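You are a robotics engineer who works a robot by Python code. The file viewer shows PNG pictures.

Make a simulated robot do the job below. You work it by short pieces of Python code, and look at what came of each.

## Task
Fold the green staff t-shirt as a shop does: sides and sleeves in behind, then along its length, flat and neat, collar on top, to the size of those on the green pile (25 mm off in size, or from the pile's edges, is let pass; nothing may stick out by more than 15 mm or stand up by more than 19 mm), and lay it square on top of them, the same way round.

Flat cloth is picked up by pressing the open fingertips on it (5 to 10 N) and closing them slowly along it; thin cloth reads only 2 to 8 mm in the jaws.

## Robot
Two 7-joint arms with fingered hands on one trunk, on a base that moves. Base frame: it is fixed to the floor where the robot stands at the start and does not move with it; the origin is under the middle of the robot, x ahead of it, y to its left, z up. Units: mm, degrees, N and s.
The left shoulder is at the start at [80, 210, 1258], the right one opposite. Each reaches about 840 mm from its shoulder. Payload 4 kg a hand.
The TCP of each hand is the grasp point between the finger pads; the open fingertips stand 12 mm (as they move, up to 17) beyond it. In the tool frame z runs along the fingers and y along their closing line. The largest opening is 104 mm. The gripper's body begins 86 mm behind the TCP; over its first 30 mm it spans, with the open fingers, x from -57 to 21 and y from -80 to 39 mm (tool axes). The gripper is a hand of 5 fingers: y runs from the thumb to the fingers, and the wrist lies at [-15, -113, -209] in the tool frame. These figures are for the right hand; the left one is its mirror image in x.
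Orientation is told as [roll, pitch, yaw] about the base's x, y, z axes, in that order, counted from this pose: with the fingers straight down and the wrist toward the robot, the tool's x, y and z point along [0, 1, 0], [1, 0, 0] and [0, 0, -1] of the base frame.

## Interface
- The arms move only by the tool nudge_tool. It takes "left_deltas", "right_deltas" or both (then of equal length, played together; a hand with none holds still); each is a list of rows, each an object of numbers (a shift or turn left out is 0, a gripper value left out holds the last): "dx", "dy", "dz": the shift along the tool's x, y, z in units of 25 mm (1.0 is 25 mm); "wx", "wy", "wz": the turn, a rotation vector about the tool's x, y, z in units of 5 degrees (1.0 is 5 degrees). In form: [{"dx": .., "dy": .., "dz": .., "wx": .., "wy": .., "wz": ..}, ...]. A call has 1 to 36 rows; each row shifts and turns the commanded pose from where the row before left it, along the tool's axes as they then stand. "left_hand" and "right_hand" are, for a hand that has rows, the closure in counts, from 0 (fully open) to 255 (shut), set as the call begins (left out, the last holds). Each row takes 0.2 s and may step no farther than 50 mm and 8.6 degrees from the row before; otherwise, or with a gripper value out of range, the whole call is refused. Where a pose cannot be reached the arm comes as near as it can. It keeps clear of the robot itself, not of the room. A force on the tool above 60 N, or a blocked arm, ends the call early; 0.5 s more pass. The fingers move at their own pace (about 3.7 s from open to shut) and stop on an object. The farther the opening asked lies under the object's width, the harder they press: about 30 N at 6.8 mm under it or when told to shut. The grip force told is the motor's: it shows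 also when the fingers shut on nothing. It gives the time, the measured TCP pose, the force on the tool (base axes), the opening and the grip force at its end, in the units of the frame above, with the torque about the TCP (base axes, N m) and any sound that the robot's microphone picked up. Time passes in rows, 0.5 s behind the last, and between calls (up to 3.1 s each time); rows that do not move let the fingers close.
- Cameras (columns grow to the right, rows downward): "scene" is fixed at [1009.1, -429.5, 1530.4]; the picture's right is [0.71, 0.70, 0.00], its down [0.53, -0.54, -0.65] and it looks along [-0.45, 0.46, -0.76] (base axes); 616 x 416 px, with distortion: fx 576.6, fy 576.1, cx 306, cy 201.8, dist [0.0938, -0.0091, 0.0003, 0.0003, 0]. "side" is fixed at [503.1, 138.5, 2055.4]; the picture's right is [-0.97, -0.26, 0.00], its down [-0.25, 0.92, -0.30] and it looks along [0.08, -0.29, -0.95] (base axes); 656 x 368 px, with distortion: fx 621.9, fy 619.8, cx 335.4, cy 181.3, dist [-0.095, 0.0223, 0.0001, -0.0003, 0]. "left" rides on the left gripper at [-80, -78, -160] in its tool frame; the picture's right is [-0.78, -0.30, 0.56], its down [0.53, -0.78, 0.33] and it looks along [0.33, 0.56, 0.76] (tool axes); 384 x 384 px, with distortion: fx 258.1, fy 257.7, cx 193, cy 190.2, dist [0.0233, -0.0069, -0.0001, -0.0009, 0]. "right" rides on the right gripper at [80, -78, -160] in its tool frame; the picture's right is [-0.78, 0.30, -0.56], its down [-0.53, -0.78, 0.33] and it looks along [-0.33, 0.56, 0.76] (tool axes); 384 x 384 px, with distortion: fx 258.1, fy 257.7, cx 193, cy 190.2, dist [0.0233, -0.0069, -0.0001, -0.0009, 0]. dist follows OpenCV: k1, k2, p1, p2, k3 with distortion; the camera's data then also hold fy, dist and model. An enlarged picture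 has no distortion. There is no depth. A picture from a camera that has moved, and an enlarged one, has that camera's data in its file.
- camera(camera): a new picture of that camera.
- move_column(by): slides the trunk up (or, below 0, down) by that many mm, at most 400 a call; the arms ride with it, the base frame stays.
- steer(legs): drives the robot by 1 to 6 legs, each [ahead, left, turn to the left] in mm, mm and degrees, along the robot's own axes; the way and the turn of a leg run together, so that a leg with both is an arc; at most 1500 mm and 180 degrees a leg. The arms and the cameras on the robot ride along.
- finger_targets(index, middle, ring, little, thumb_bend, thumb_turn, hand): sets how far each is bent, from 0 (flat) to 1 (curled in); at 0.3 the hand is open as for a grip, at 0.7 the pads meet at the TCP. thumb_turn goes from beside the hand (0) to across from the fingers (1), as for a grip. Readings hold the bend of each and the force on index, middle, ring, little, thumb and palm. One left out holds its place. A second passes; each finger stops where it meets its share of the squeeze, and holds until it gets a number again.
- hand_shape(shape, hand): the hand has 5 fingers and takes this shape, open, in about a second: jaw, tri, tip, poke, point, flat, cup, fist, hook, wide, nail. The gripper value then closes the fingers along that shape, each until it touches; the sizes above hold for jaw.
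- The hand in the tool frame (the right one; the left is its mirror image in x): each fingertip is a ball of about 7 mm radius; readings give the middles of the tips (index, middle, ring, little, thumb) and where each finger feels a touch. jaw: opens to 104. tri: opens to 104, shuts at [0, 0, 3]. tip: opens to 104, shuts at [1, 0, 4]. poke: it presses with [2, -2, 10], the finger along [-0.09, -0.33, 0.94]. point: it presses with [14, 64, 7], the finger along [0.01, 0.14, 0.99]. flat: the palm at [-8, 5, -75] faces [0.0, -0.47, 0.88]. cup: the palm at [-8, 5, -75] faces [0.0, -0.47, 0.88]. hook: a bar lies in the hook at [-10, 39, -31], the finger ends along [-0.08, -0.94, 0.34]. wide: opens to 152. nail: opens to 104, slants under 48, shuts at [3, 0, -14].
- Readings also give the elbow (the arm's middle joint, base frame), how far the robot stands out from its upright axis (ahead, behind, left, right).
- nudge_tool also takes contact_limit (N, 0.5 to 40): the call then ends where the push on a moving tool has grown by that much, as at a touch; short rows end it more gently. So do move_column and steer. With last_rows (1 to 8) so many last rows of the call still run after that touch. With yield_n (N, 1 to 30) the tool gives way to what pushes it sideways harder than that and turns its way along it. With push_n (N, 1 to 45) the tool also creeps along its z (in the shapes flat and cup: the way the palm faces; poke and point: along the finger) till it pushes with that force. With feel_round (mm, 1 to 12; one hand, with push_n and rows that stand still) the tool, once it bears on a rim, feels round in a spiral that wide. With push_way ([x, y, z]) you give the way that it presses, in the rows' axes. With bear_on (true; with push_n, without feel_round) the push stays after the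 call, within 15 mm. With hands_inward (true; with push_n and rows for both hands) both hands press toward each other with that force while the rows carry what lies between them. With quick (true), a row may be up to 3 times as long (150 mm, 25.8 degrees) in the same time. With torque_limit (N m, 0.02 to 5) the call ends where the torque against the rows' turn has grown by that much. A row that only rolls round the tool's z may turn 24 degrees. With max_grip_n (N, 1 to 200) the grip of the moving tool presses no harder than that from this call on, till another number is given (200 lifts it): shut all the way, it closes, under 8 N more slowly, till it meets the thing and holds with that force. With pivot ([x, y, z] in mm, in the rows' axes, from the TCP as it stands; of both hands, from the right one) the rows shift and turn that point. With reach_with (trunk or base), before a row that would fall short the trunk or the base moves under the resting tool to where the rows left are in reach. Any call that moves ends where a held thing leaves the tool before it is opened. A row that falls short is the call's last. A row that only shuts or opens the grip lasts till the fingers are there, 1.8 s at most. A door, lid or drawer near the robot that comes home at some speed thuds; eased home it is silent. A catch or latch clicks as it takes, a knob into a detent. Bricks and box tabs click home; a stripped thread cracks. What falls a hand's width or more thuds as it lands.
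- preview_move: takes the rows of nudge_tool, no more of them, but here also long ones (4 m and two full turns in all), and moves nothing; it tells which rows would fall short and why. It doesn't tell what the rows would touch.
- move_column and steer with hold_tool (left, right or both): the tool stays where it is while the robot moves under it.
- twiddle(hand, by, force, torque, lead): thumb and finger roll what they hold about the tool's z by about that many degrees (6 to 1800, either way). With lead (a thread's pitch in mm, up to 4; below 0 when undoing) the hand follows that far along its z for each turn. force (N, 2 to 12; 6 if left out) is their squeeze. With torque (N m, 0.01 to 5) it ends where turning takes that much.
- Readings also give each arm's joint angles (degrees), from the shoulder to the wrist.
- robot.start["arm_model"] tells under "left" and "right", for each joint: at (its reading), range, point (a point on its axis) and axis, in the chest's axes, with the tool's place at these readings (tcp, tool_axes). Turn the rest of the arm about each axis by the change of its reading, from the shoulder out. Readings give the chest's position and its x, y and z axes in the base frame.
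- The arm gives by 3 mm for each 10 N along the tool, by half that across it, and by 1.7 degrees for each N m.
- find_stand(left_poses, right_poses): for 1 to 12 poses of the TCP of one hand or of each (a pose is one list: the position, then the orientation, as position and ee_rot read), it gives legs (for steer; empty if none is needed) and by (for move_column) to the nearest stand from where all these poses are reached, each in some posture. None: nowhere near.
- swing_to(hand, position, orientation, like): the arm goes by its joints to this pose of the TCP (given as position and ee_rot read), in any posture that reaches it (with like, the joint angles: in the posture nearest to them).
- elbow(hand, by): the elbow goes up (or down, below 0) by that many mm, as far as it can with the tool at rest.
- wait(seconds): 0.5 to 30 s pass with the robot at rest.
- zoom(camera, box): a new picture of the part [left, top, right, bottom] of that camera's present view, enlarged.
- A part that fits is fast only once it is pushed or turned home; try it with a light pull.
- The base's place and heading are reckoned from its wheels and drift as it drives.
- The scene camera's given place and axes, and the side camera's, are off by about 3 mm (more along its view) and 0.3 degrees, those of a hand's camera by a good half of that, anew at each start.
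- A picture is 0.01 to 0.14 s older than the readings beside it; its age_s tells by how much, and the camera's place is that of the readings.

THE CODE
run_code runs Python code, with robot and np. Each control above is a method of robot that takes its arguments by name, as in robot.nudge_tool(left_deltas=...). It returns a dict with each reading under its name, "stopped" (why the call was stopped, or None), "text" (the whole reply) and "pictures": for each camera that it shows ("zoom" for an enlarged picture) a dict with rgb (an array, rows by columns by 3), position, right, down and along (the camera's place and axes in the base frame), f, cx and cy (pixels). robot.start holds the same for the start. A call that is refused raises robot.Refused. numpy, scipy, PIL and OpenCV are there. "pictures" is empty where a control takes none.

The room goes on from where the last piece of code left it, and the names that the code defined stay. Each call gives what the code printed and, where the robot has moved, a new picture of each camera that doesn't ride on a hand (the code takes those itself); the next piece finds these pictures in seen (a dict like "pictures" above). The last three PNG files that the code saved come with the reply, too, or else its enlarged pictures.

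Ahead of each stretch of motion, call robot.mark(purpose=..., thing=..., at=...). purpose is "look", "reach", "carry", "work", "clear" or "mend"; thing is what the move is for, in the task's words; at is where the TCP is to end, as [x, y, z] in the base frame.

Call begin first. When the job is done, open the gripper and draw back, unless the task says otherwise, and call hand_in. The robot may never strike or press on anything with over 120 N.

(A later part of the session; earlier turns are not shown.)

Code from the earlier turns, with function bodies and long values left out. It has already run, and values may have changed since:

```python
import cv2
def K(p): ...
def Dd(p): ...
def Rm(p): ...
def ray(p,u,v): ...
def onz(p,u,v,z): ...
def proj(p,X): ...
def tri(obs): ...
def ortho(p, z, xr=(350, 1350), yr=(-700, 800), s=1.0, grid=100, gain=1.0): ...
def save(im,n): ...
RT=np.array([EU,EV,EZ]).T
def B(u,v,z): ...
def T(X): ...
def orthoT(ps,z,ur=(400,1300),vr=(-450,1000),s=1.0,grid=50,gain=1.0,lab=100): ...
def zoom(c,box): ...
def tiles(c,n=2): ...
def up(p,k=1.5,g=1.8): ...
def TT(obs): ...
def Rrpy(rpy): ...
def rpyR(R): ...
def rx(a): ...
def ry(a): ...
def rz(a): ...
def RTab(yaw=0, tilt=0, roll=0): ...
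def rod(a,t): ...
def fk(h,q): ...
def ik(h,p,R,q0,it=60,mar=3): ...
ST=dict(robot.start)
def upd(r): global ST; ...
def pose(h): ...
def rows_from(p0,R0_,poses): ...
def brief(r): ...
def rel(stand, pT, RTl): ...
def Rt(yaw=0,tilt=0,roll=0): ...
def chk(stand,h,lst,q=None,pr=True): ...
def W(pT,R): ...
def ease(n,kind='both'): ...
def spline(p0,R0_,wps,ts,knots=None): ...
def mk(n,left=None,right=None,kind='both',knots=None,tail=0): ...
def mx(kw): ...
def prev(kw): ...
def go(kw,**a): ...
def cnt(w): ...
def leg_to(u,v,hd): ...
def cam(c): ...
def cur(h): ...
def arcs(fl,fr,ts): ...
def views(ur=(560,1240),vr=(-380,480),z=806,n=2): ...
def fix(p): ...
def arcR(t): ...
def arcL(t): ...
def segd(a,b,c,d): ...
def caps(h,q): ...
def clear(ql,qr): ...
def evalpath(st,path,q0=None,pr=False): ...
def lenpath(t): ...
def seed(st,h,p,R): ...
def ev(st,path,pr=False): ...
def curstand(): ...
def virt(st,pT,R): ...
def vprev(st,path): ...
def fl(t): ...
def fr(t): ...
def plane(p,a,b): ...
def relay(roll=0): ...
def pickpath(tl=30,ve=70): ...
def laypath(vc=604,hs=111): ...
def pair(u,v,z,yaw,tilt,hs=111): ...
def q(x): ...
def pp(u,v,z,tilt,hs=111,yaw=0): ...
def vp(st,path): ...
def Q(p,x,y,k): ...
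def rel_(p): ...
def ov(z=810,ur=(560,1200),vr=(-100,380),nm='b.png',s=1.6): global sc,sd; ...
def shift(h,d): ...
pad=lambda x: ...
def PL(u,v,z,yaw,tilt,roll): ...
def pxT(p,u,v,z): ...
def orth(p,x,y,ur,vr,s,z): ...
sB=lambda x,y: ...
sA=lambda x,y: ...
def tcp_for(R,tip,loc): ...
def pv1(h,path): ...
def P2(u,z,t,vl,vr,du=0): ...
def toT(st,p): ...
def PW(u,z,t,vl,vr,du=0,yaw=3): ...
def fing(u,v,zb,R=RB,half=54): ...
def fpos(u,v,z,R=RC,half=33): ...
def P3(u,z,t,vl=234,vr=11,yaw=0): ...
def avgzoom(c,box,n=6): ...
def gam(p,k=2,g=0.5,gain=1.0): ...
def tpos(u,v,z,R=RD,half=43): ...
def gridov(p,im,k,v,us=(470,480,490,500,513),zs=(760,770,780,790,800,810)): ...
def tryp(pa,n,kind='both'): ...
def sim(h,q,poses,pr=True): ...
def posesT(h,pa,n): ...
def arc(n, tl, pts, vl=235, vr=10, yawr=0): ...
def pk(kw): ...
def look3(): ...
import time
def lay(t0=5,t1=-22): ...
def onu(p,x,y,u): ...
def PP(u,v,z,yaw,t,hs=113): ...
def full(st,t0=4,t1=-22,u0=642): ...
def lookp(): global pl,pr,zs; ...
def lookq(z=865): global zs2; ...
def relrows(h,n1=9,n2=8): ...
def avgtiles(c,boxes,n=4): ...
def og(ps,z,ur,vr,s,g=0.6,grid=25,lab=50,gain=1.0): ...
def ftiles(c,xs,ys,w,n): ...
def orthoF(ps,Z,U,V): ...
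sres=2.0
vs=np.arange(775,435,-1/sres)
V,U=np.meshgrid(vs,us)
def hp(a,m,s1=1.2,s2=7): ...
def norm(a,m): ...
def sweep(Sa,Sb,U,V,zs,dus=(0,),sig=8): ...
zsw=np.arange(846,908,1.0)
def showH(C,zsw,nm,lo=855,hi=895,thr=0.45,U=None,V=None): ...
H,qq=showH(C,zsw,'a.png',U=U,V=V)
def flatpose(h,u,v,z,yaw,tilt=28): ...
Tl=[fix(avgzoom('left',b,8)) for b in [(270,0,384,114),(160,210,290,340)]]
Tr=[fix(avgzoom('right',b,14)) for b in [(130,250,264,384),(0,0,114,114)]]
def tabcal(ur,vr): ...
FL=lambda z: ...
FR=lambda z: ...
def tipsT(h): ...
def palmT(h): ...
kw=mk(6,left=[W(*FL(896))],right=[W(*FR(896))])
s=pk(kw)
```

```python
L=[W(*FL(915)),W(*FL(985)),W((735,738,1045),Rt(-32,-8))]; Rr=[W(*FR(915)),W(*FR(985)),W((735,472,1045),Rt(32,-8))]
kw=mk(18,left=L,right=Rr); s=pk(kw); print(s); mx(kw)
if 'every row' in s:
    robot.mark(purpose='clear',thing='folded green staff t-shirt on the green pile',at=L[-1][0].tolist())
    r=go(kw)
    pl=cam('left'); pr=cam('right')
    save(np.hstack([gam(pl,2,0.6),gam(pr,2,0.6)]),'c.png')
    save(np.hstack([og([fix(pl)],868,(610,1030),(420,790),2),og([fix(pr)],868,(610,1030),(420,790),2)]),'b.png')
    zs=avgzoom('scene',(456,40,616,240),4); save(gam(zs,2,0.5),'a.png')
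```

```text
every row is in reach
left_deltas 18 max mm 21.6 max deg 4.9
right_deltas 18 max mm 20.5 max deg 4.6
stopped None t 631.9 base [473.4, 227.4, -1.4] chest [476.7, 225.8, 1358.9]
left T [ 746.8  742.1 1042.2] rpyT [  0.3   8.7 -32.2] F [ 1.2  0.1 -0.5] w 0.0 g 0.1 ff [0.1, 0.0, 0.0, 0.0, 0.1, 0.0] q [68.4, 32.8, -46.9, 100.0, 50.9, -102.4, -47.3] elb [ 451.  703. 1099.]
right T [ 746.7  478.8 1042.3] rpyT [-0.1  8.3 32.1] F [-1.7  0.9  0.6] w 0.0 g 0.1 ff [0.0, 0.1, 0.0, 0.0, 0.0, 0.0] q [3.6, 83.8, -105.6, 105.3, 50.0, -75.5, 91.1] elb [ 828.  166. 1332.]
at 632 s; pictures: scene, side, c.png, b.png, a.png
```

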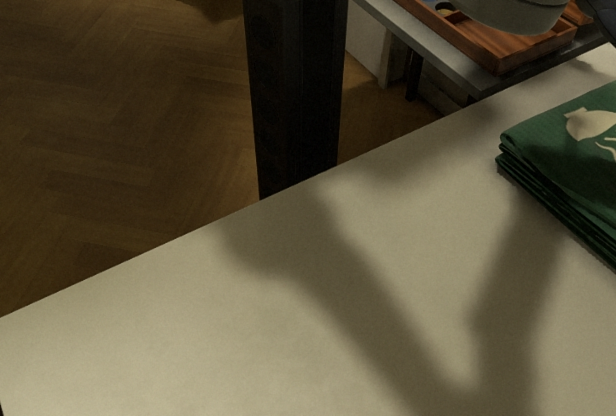

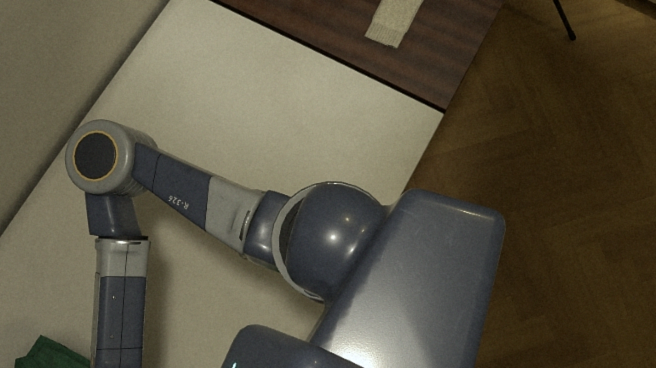

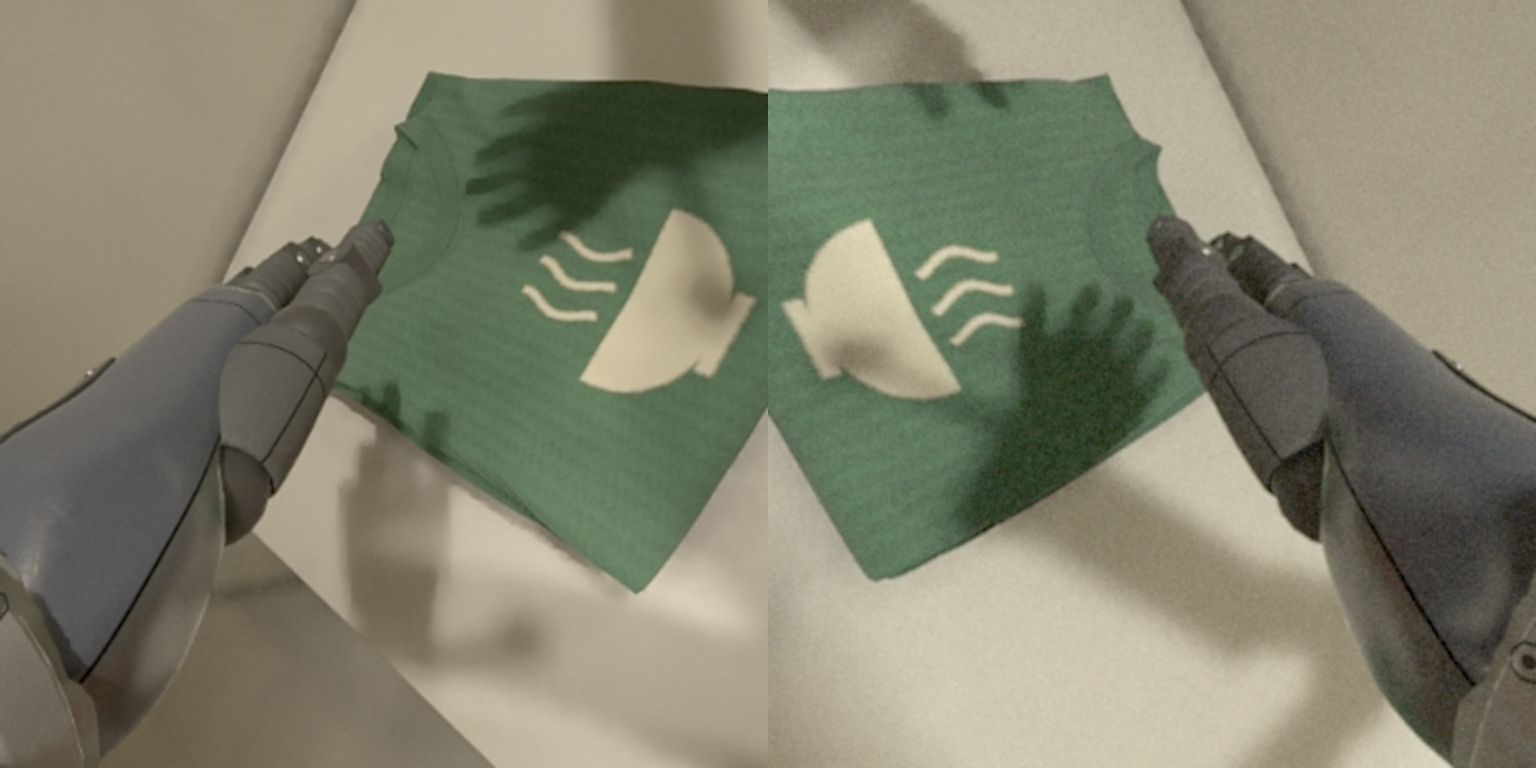

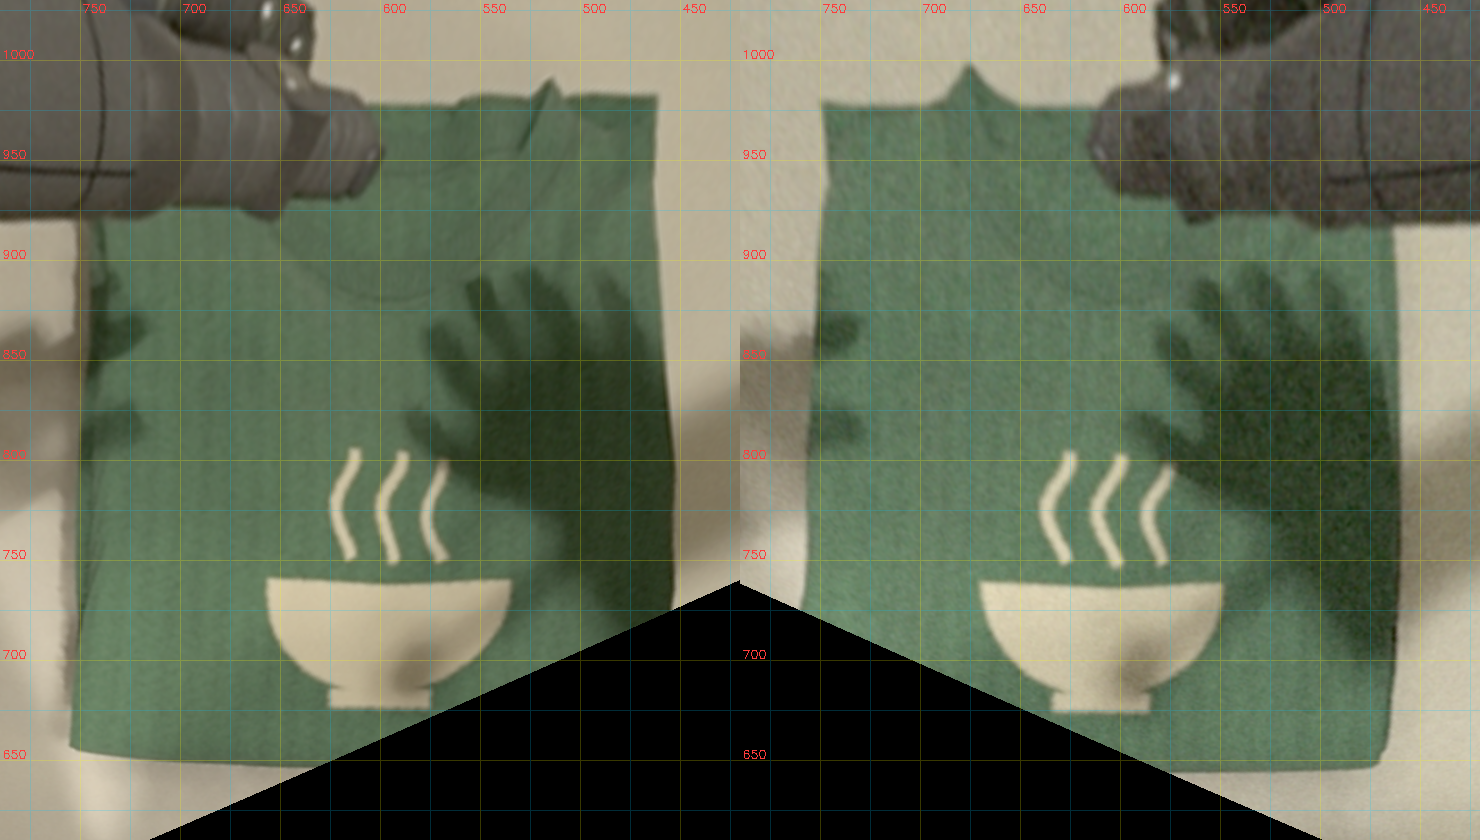

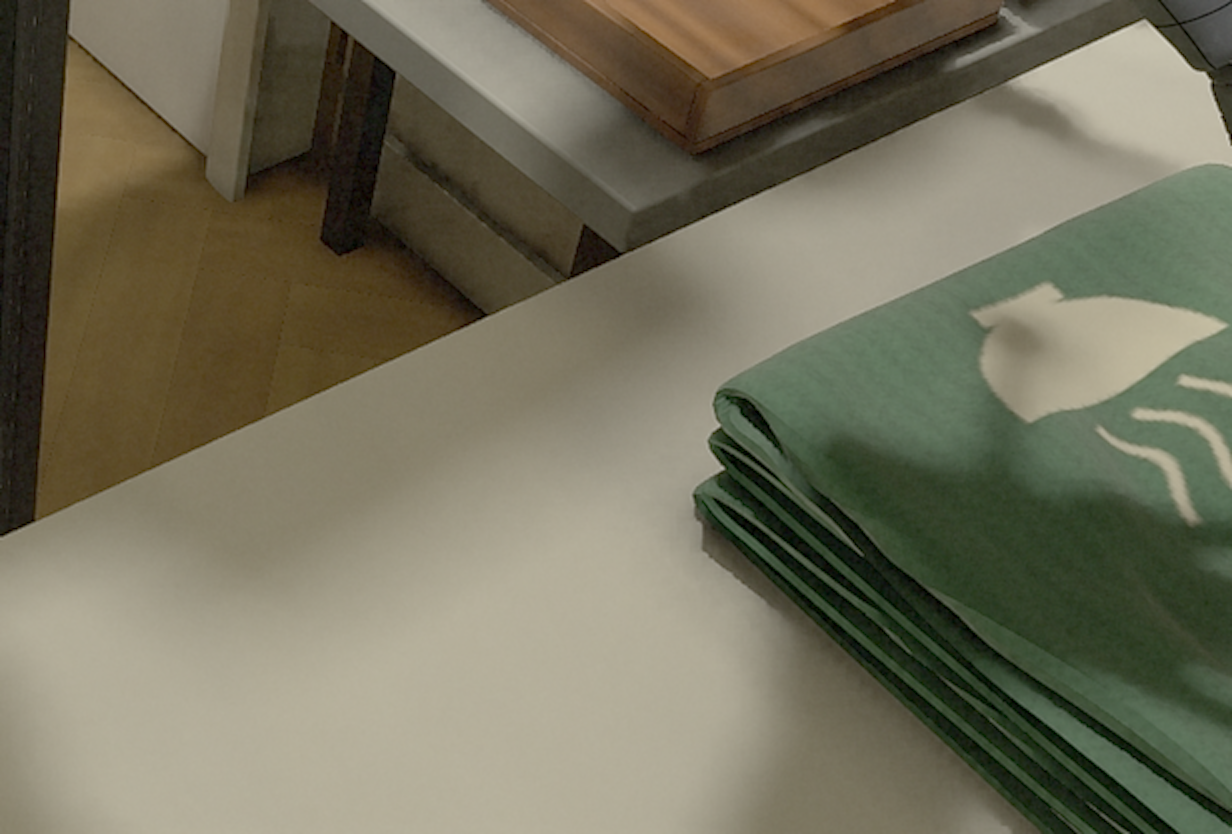

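```python
H0,qq0=H.copy(),qq.copy()
S_l=ftiles('left',(144,216,288),(20,100,180,230),96,8)
S_r=ftiles('right',(0,72,144),(20,100,180,230),96,18)
dus=(-1,-.5,0,.5,1); C=sweep(S_l,S_r,U,V,zsw,dus)
print([round(float(C[:,i].max(0)[250:600,150:550].mean()),3) for i in range(len(dus))])
H,qq=showH(C,zsw,'a.png',U=U,V=V)
good=(qq>0.6)&(U>660)&(U<915)&(V>470)&(V<735)
print(np.percentile(H[good],[5,25,50,75,95,99]))
```

```text
[0.824, 0.851, 0.767, 0.614, 0.486]
[874. 882. 886. 888. 892. 895.]
at 632 s; pictures: a.png
```

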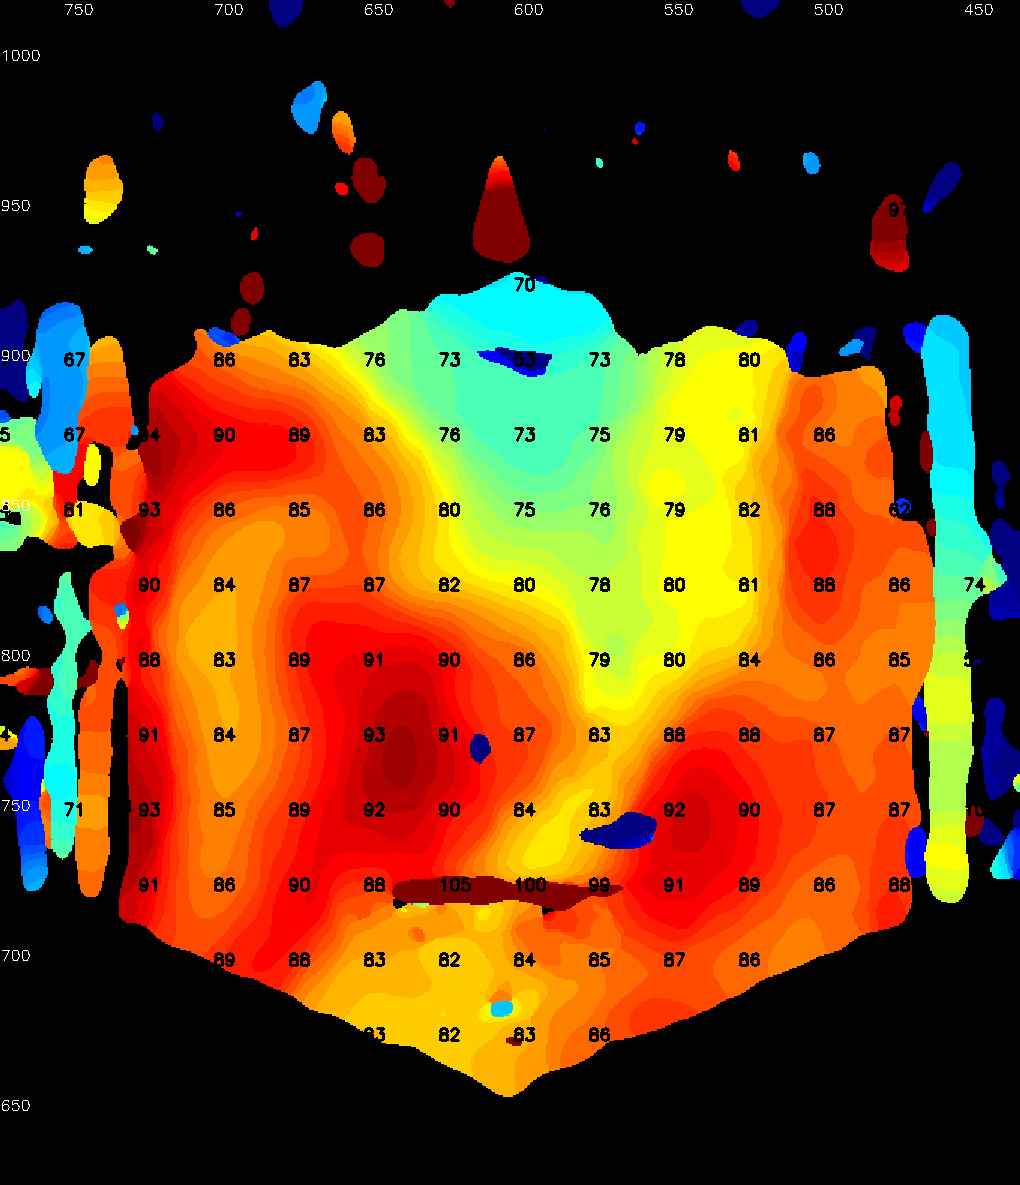

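```python
t0=time.time()
S_s=[avgzoom('scene',b,24) for b in [(490,100,560,160),(530,80,600,140),(556,70,616,130),(546,110,616,170),(520,135,590,195),(556,150,616,225)]]
print(time.time()-t0,S_s[0]['rgb'].shape)
Hs=cv2.medianBlur(np.where(qq>0.6,H,886).astype(np.float32),5); Hs=cv2.GaussianBlur(np.clip(Hs,868,895),(0,0),4)
a,ma=orthoF(S_l,Hs,U,V); b,mb=orthoF(S_s,Hs,U,V); an,bn=norm(a,ma),norm(b,mb)
save(np.clip(128+np.hstack([an,bn])*50,0,255).astype(np.uint8),'a.png')
m=(ma&mb&(qq>0.6)&(V<720)&(V>490)&(U<800)).astype(np.float32)
best=[]
for di in range(-30,31):
    for dj in range(-36,37):
        bb=np.roll(bn,(di,dj),(0,1)); best.append((float((an*bb*m).sum()/m.sum()),di,dj))
best.sort(reverse=True); print(best[:5])
```

```text
33.75354599952698 (417, 616, 3)
[(0.33204299211502075, 11, -24), (0.33087775111198425, 11, -25), (0.3244694769382477, 10, -24), (0.31374549865722656, 12, -25), (0.31324493885040283, 10, -23)]
at 632 s; pictures: a.png
```

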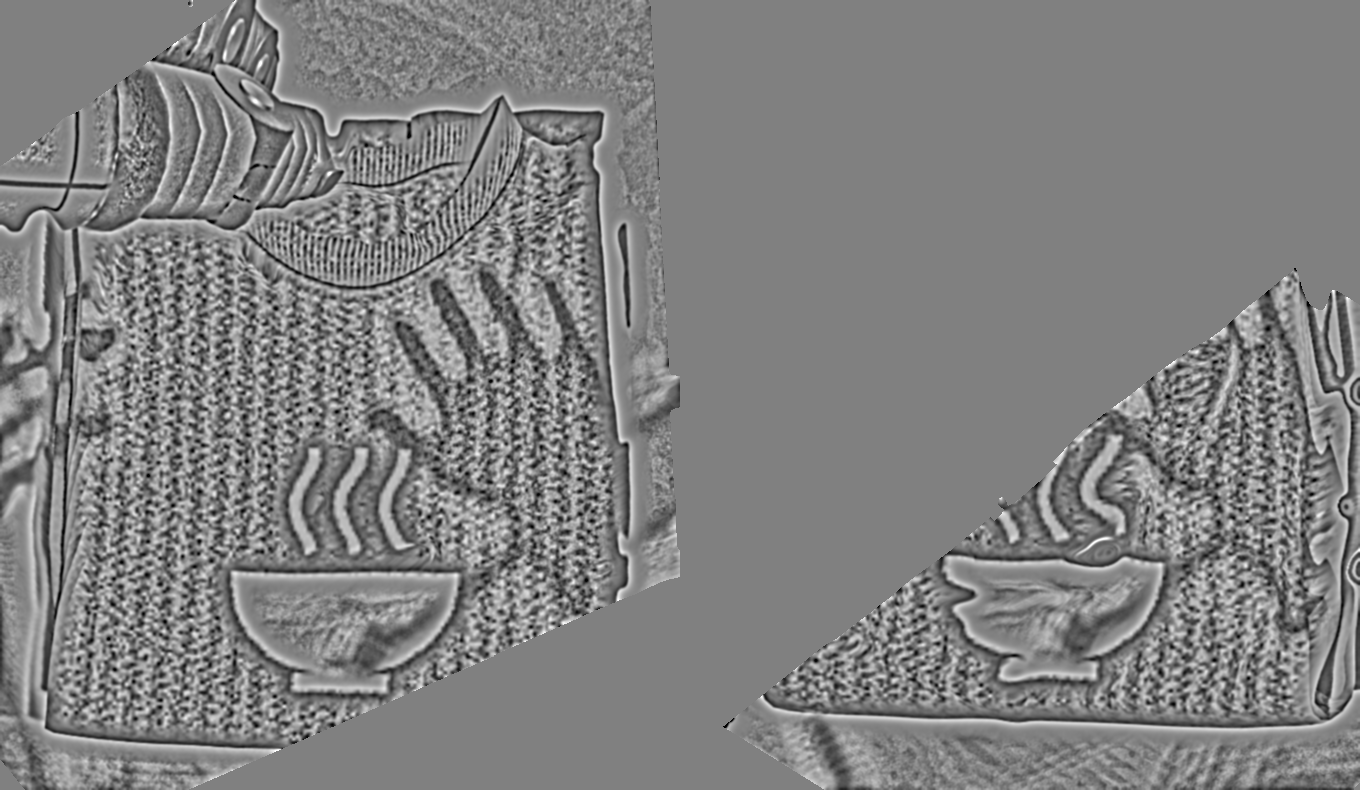

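```python
S_s2=[dict(p,position=np.array(p['position'])+RT@np.array([-0.0,1.5,0])*0+np.array([0,0,0.])) for p in S_s]
# residual horizontal shift so that both scales agree
S_s2=[dict(p,position=np.array(p['position'])+RT@np.array([-5.4,12.2,0])) for p in S_s]
us2=np.arange(830,635,-1/sres); V2,U2=np.meshgrid(vs,us2)
zs3=np.arange(866,904,0.5)
Cl=sweep(S_l,S_s2,U2,V2,zs3,(-1,0,1),sig=9); Cr=sweep(S_r,S_s2,U2,V2,zs3,(-1,0,1),sig=9)
Hl,ql_=showH(Cl,zs3,'a.png',thr=0.36,U=U2,V=V2); Hr,qr_=showH(Cr,zs3,'b.png',thr=0.36,U=U2,V=V2)
for v in range(745,690,-10):
    print(v,[(u,float(Hl[int((830-u)*2),int((775-v)*2)]),round(float(ql_[int((830-u)*2),int((775-v)*2)]),2)) for u in (660,668,676,684)])
for v in range(470,530,10):
    print(v,[(u,float(Hr[int((830-u)*2),int((775-v)*2)]),round(float(qr_[int((830-u)*2),int((775-v)*2)]),2)) for u in (660,668,676,690)])
```

```text
745 [(660, 876.5, 0.5), (668, 876.0, 0.25), (676, 866.0, 0.32), (684, 866.0, 0.12)]
735 [(660, 877.5, 0.37), (668, 887.5, 0.33), (676, 888.0, 0.55), (684, 888.0, 0.25)]
725 [(660, 866.0, 0.26), (668, 886.5, 0.55), (676, 887.5, 0.79), (684, 887.5, 0.56)]
715 [(660, 875.0, 0.3), (668, 886.5, 0.6), (676, 887.0, 0.84), (684, 887.0, 0.88)]
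705 [(660, 875.5, 0.31), (668, 886.0, 0.6), (676, 886.5, 0.83), (684, 887.0, 0.95)]
695 [(660, 874.0, 0.32), (668, 885.0, 0.68), (676, 886.0, 0.76), (684, 887.0, 0.88)]
470 [(660, 881.5, 0.52), (668, 881.5, 0.65), (676, 881.5, 0.6), (690, 890.0, 0.47)]
480 [(660, 890.0, 0.31), (668, 890.5, 0.75), (676, 890.5, 0.83), (690, 889.5, 0.81)]
490 [(660, 890.0, 0.37), (668, 891.0, 0.82), (676, 891.0, 0.87), (690, 889.0, 0.73)]
500 [(660, 890.5, 0.45), (668, 891.0, 0.82), (676, 891.0, 0.73), (690, 887.5, 0.63)]
510 [(660, 890.0, 0.61), (668, 890.0, 0.74), (676, 889.0, 0.56), (690, 886.5, 0.78)]
520 [(660, 889.0, 0.61), (668, 889.0, 0.85), (676, 887.5, 0.69), (690, 886.0, 0.92)]
at 632 s; pictures: a.png, b.png
```

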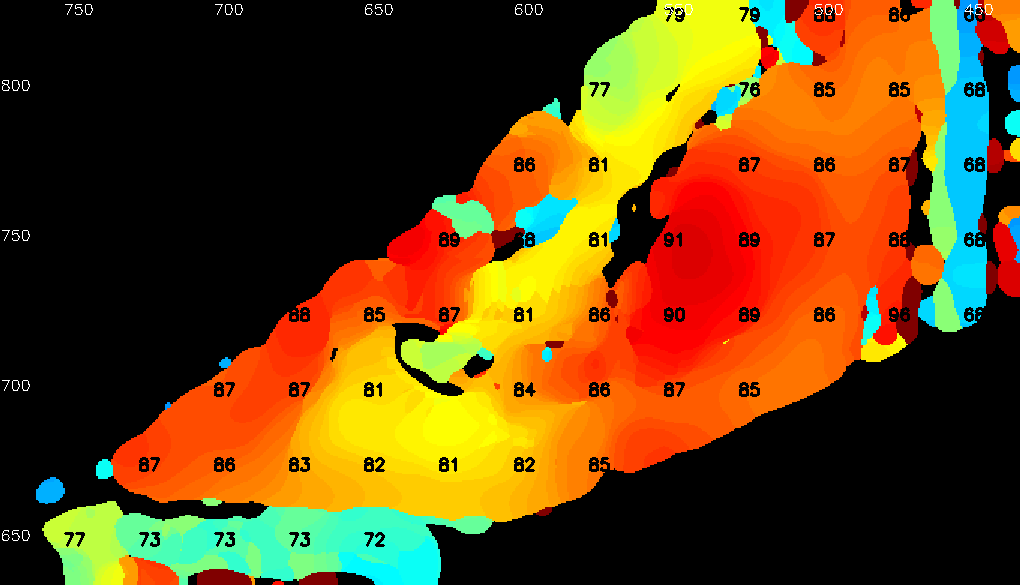

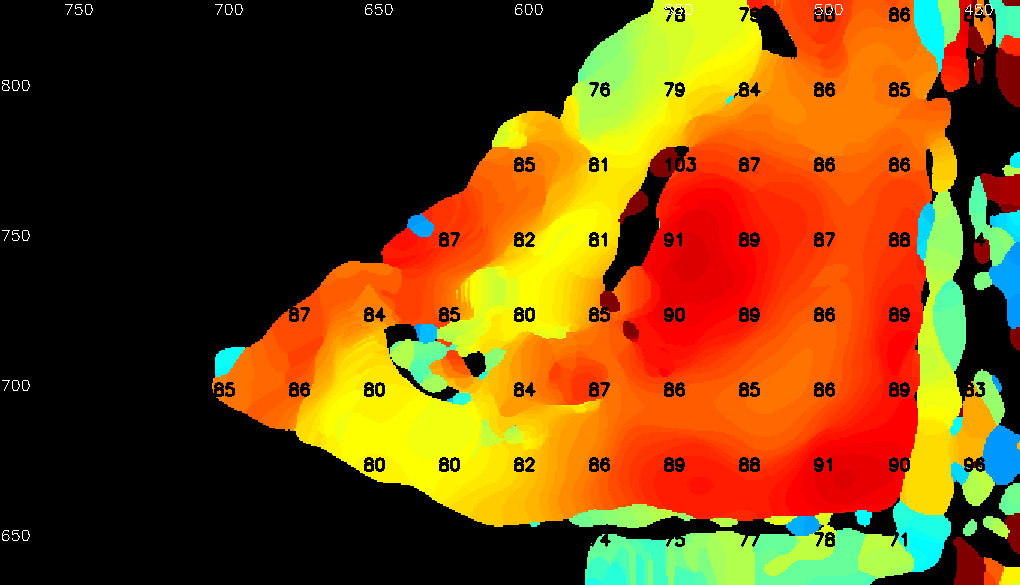

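```python
E_l=[fix(avgzoom('left',b,6)) for b in [(150,160,250,260),(220,200,320,300),(284,210,384,310)]]
E_r=[fix(avgzoom('right',b,12)) for b in [(134,160,234,260),(64,200,164,300),(0,210,100,310)]]
print(T(E_l[0]['position']).round(),T(E_r[0]['position']).round())
a=og(E_l,872,(630,930),(700,780),4,g=0.5,grid=10,lab=20); b=og(E_r,872,(630,930),(430,510),4,g=0.5,grid=10,lab=20)
c_=og(S_s2,872,(630,930),(410,510),4,g=0.45,grid=10,lab=20)
save(np.hstack([a,b,c_]),'a.png')
zs=avgzoom('scene',(490,115,616,275),8); save(gam(zs,2.2,0.42,1.1),'b.png')
```

```text
[ 648.  696. 1212.] [ 648.  513. 1212.]
at 632 s; pictures: a.png, b.png
```

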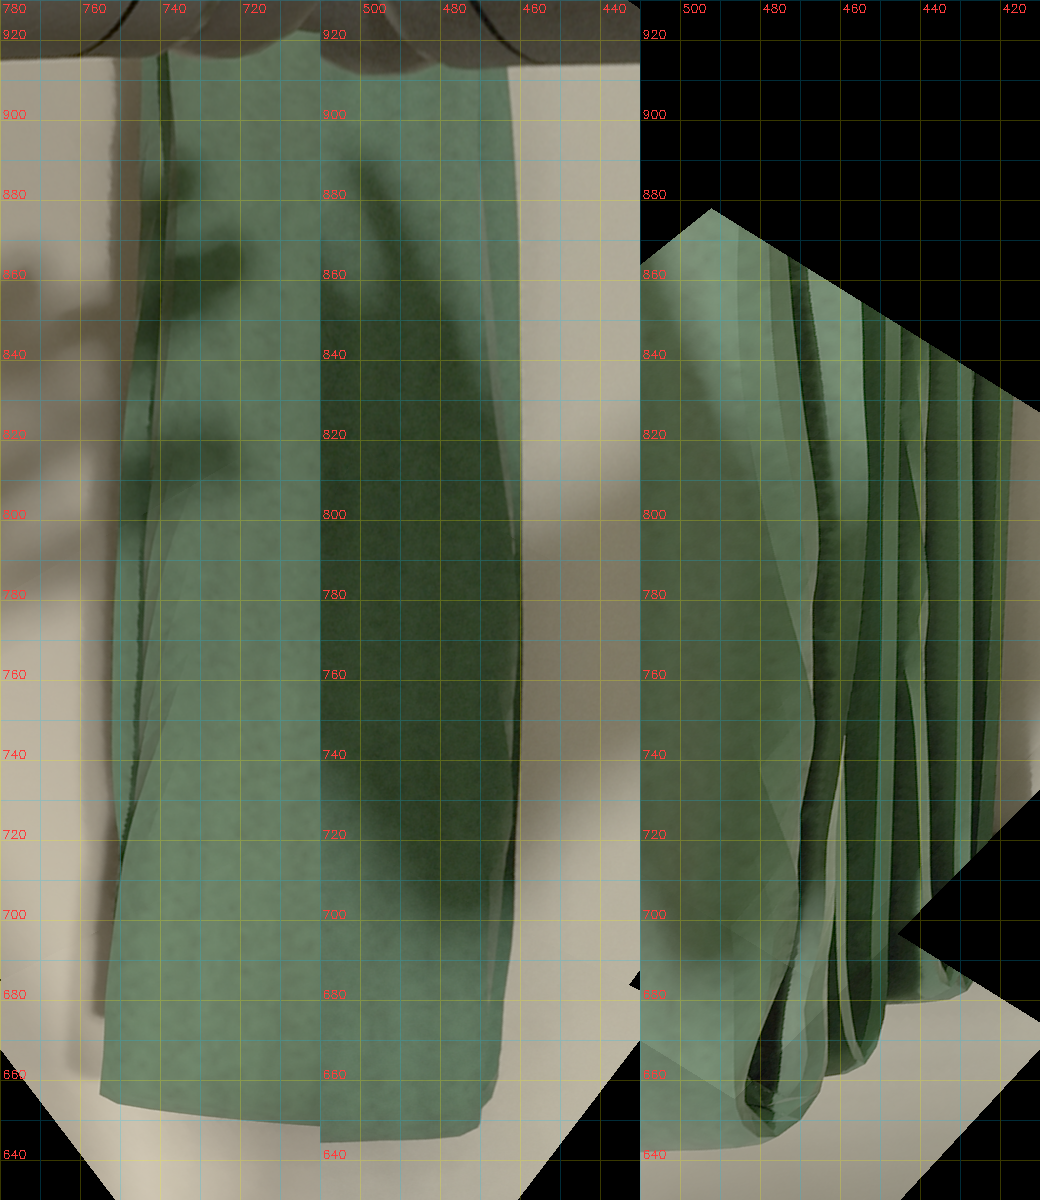

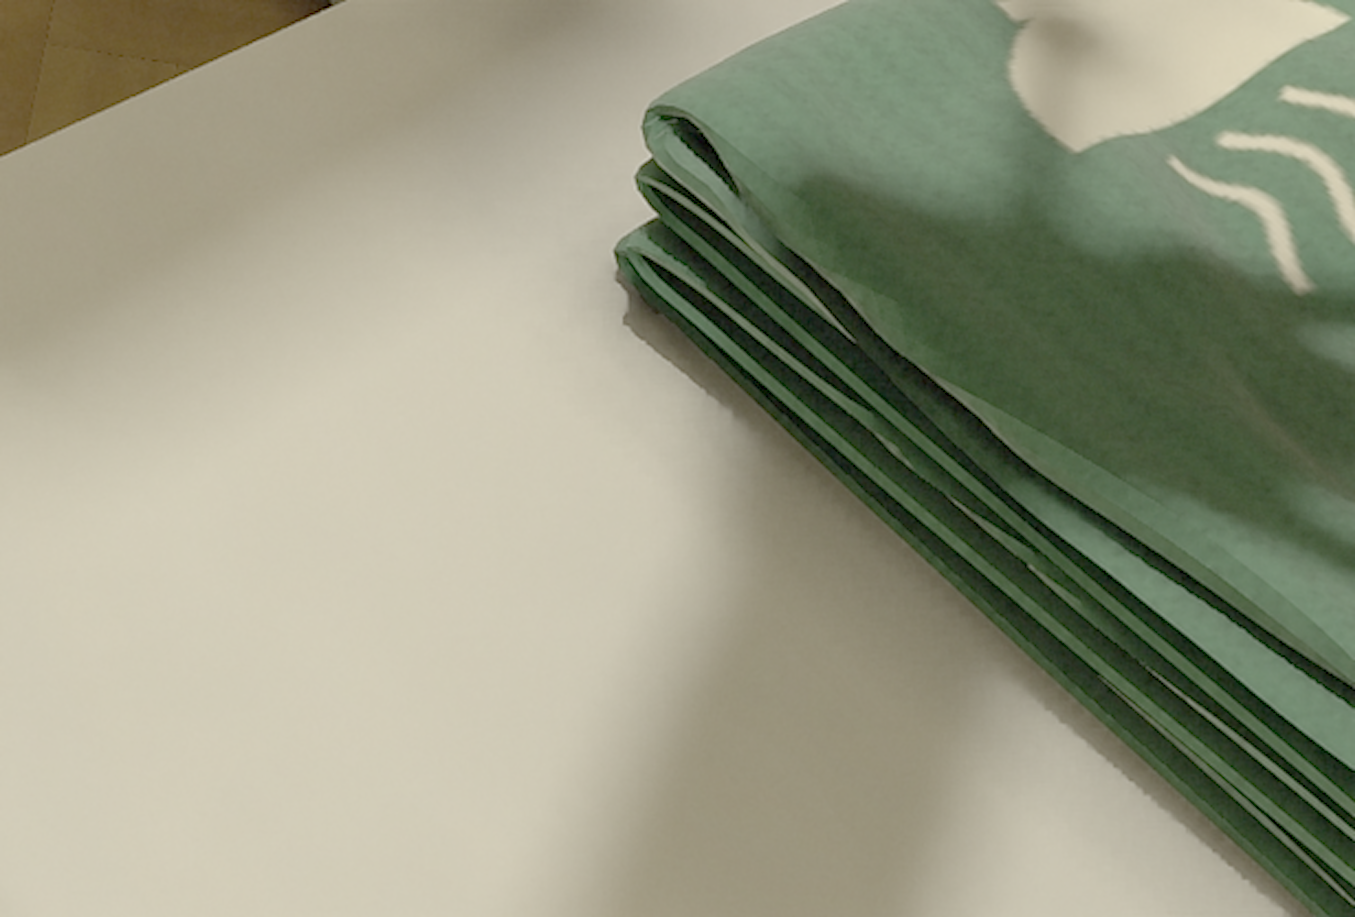

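```python
st=curstand(); tgt=(170,180,0)
pL=np.array([tgt[0],tgt[1],0])+rz(tgt[2]-st[2])@(cur('left')[0]-np.array([st[0],st[1],0]))
robot.mark(purpose='clear',thing='folded green staff t-shirt on the green pile',at=W(pL,Rt())[0].tolist())
for h in ('left','right'):
    r=upd(robot.hand_shape(shape='jaw',hand=h))
r=upd(robot.steer(legs=[leg_to(*tgt)])); brief(r); print(curstand())
pl=cam('left'); pr=cam('right')
save(np.hstack([gam(pl,2,0.6),gam(pr,2,0.6)]),'c.png')
zs=avgzoom('scene',(376,0,616,300),4); save(gam(zs,2,0.5),'a.png')
```

```text
stopped None t 636.3 base [214.5, 136.3, -13.8] chest [218.1, 135.1, 1359.0]
left T [ 599.6  509.8 1042.6] rpyT [  0.3   8.6 -44.8] F [2.  0.6 2.4] w 101.7 g 0.0 ff [0.0, 0.0, 0.0, 0.1, 0.0, 0.0] q [68.3, 32.9, -46.9, 99.8, 51.0, -102.3, -47.2] elb [ 303.  536. 1100.]
right T [ 541.1  252.5 1042.8] rpyT [-0.1  8.3 19.4] F [-2.9  0.  -0.8] w 96.5 g 0.1 ff [0.0, 0.0, 0.0, 0.0, 0.0, 0.1] q [3.6, 83.8, -105.6, 105.4, 50.0, -75.6, 91.1] elb [ 553.  -70. 1332.]
(np.float64(165.43576460821515), np.float64(176.91626763936142), -0.20000000000000107, 1359.0)
at 637 s; pictures: scene, side, c.png, a.png
```

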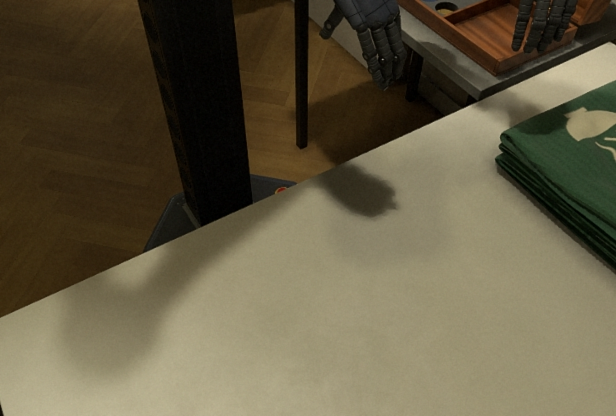

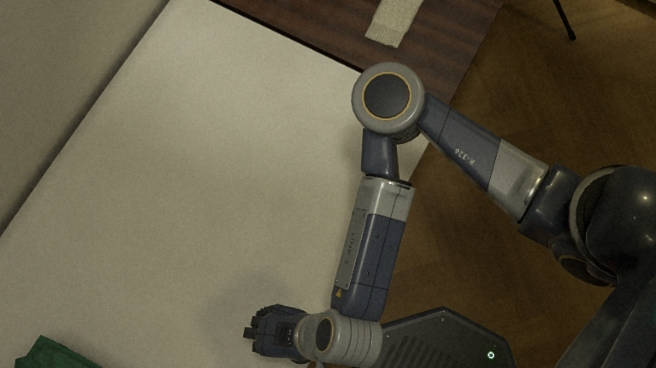

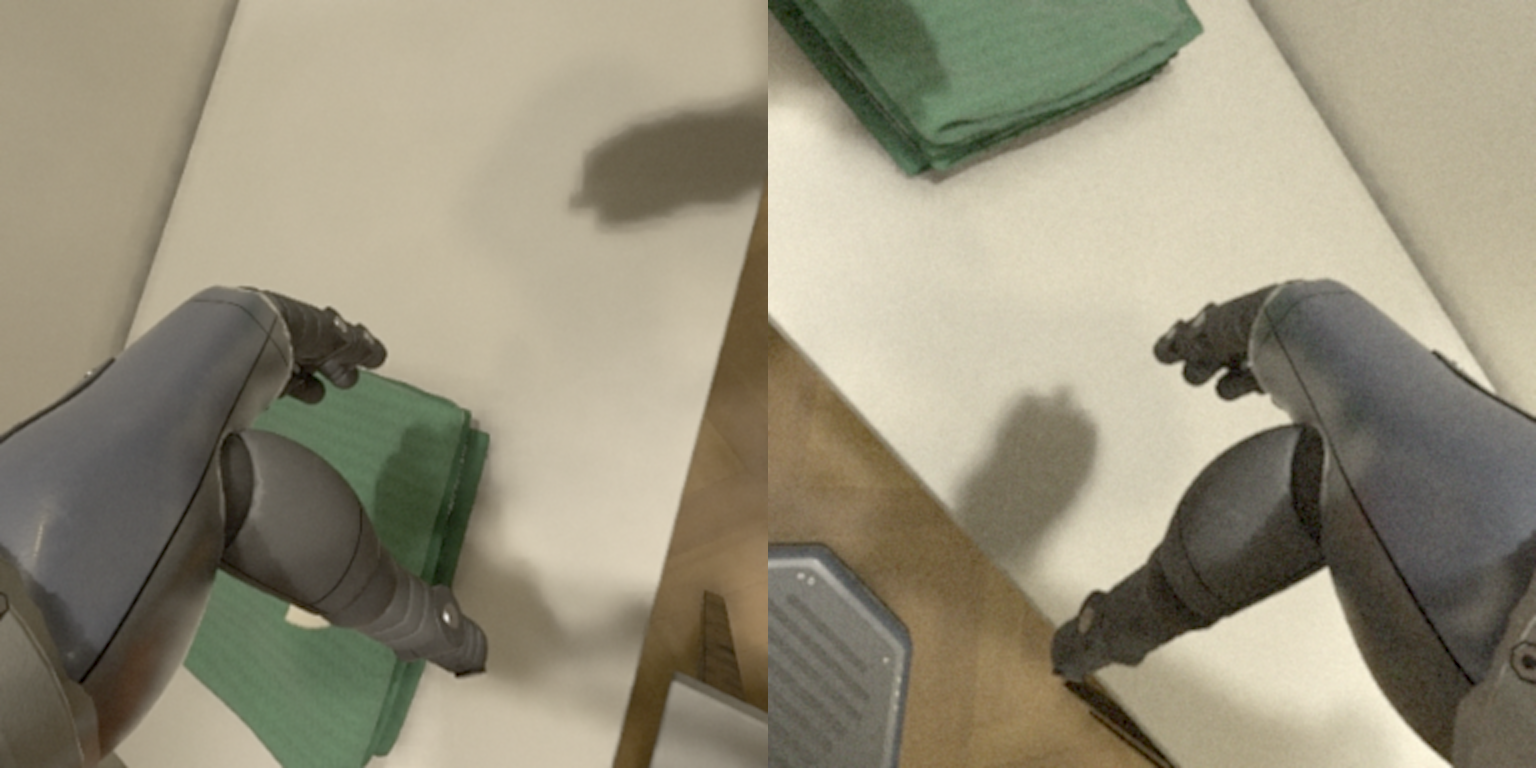

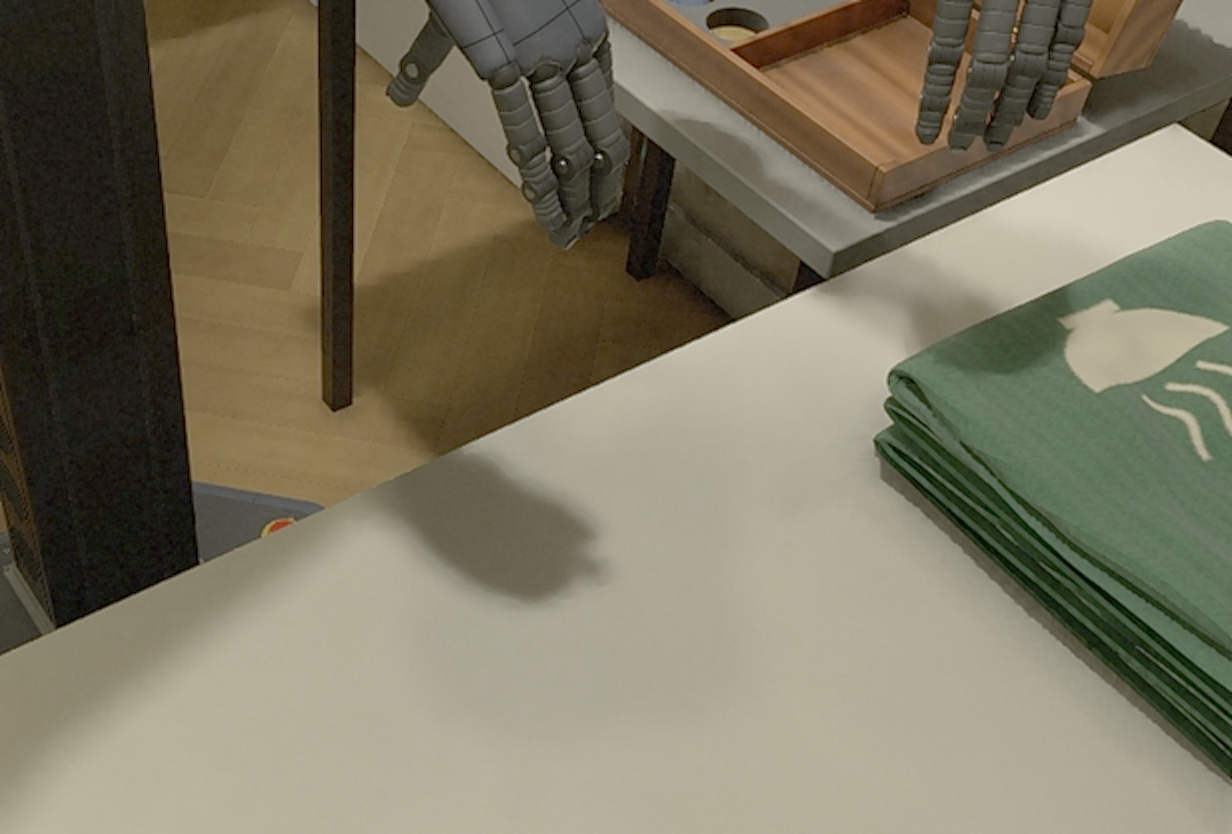

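```python
print(curstand(), cur('left')[0].round(), cur('right')[0].round(), ST['left_width'], ST['right_width'])
zr=avgzoom('right',(20,0,230,110),8); save(gam(zr,2.6,0.55),'a.png')
zd=avgzoom('side',(0,308,110,368),6); save(gam(zd,1.5,0.5),'b.png')
zs=avgzoom('scene',(480,70,616,280),4); save(gam(zs,2,0.5),'c.png')
```

```text
(np.float64(165.43576460821515), np.float64(176.91626763936142), -0.20000000000000107, 1359.0) [ 589.  504. 1043.] [ 530.  247. 1043.] 101.7 96.5
at 641 s; pictures: a.png, b.png, c.png
```

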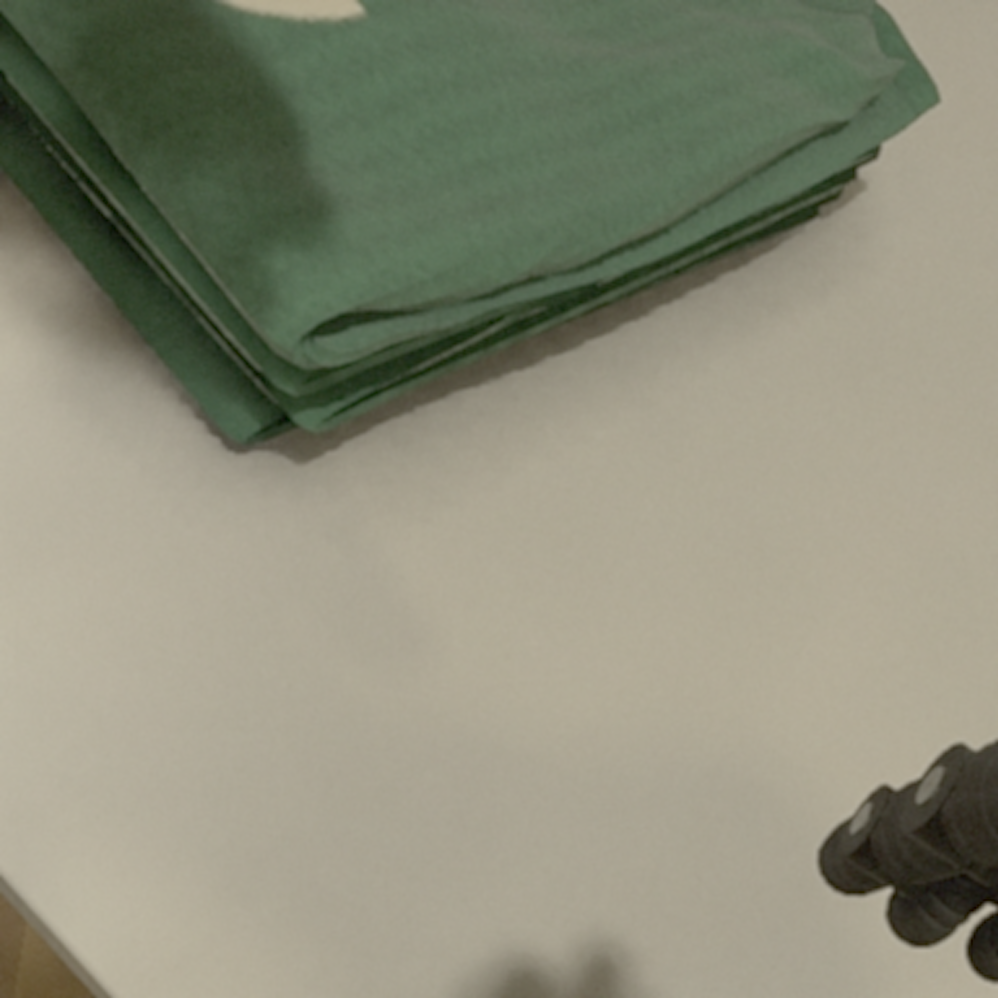

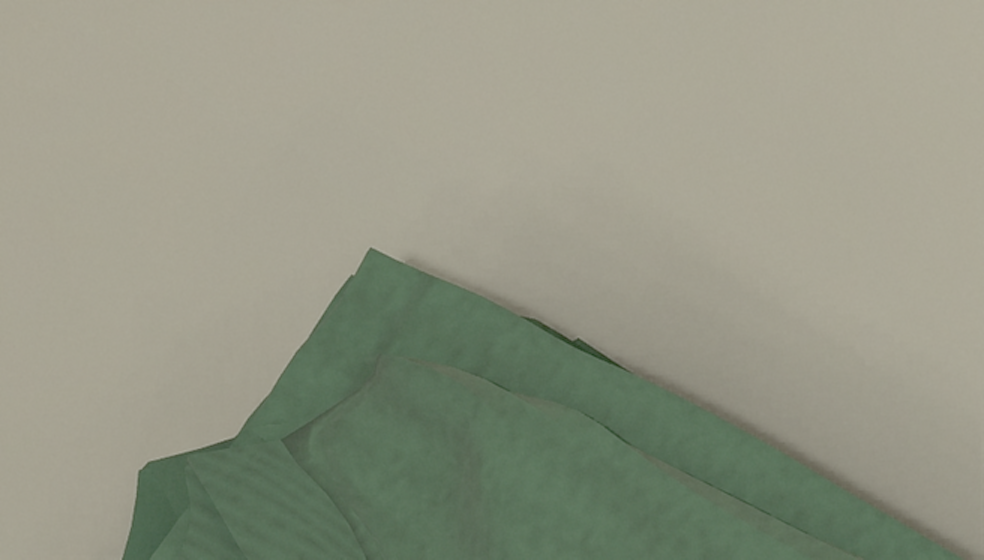

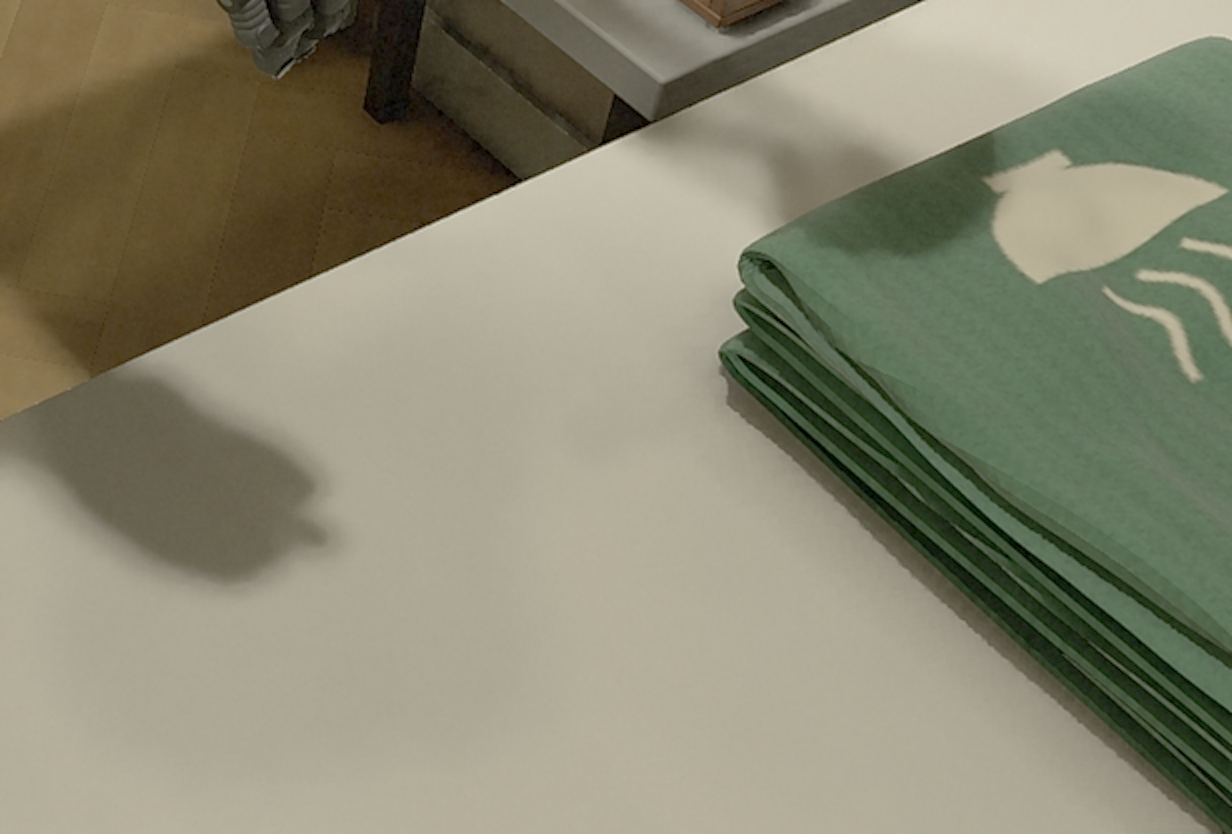

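Request:
hand_in()

```text
Handed in.
```

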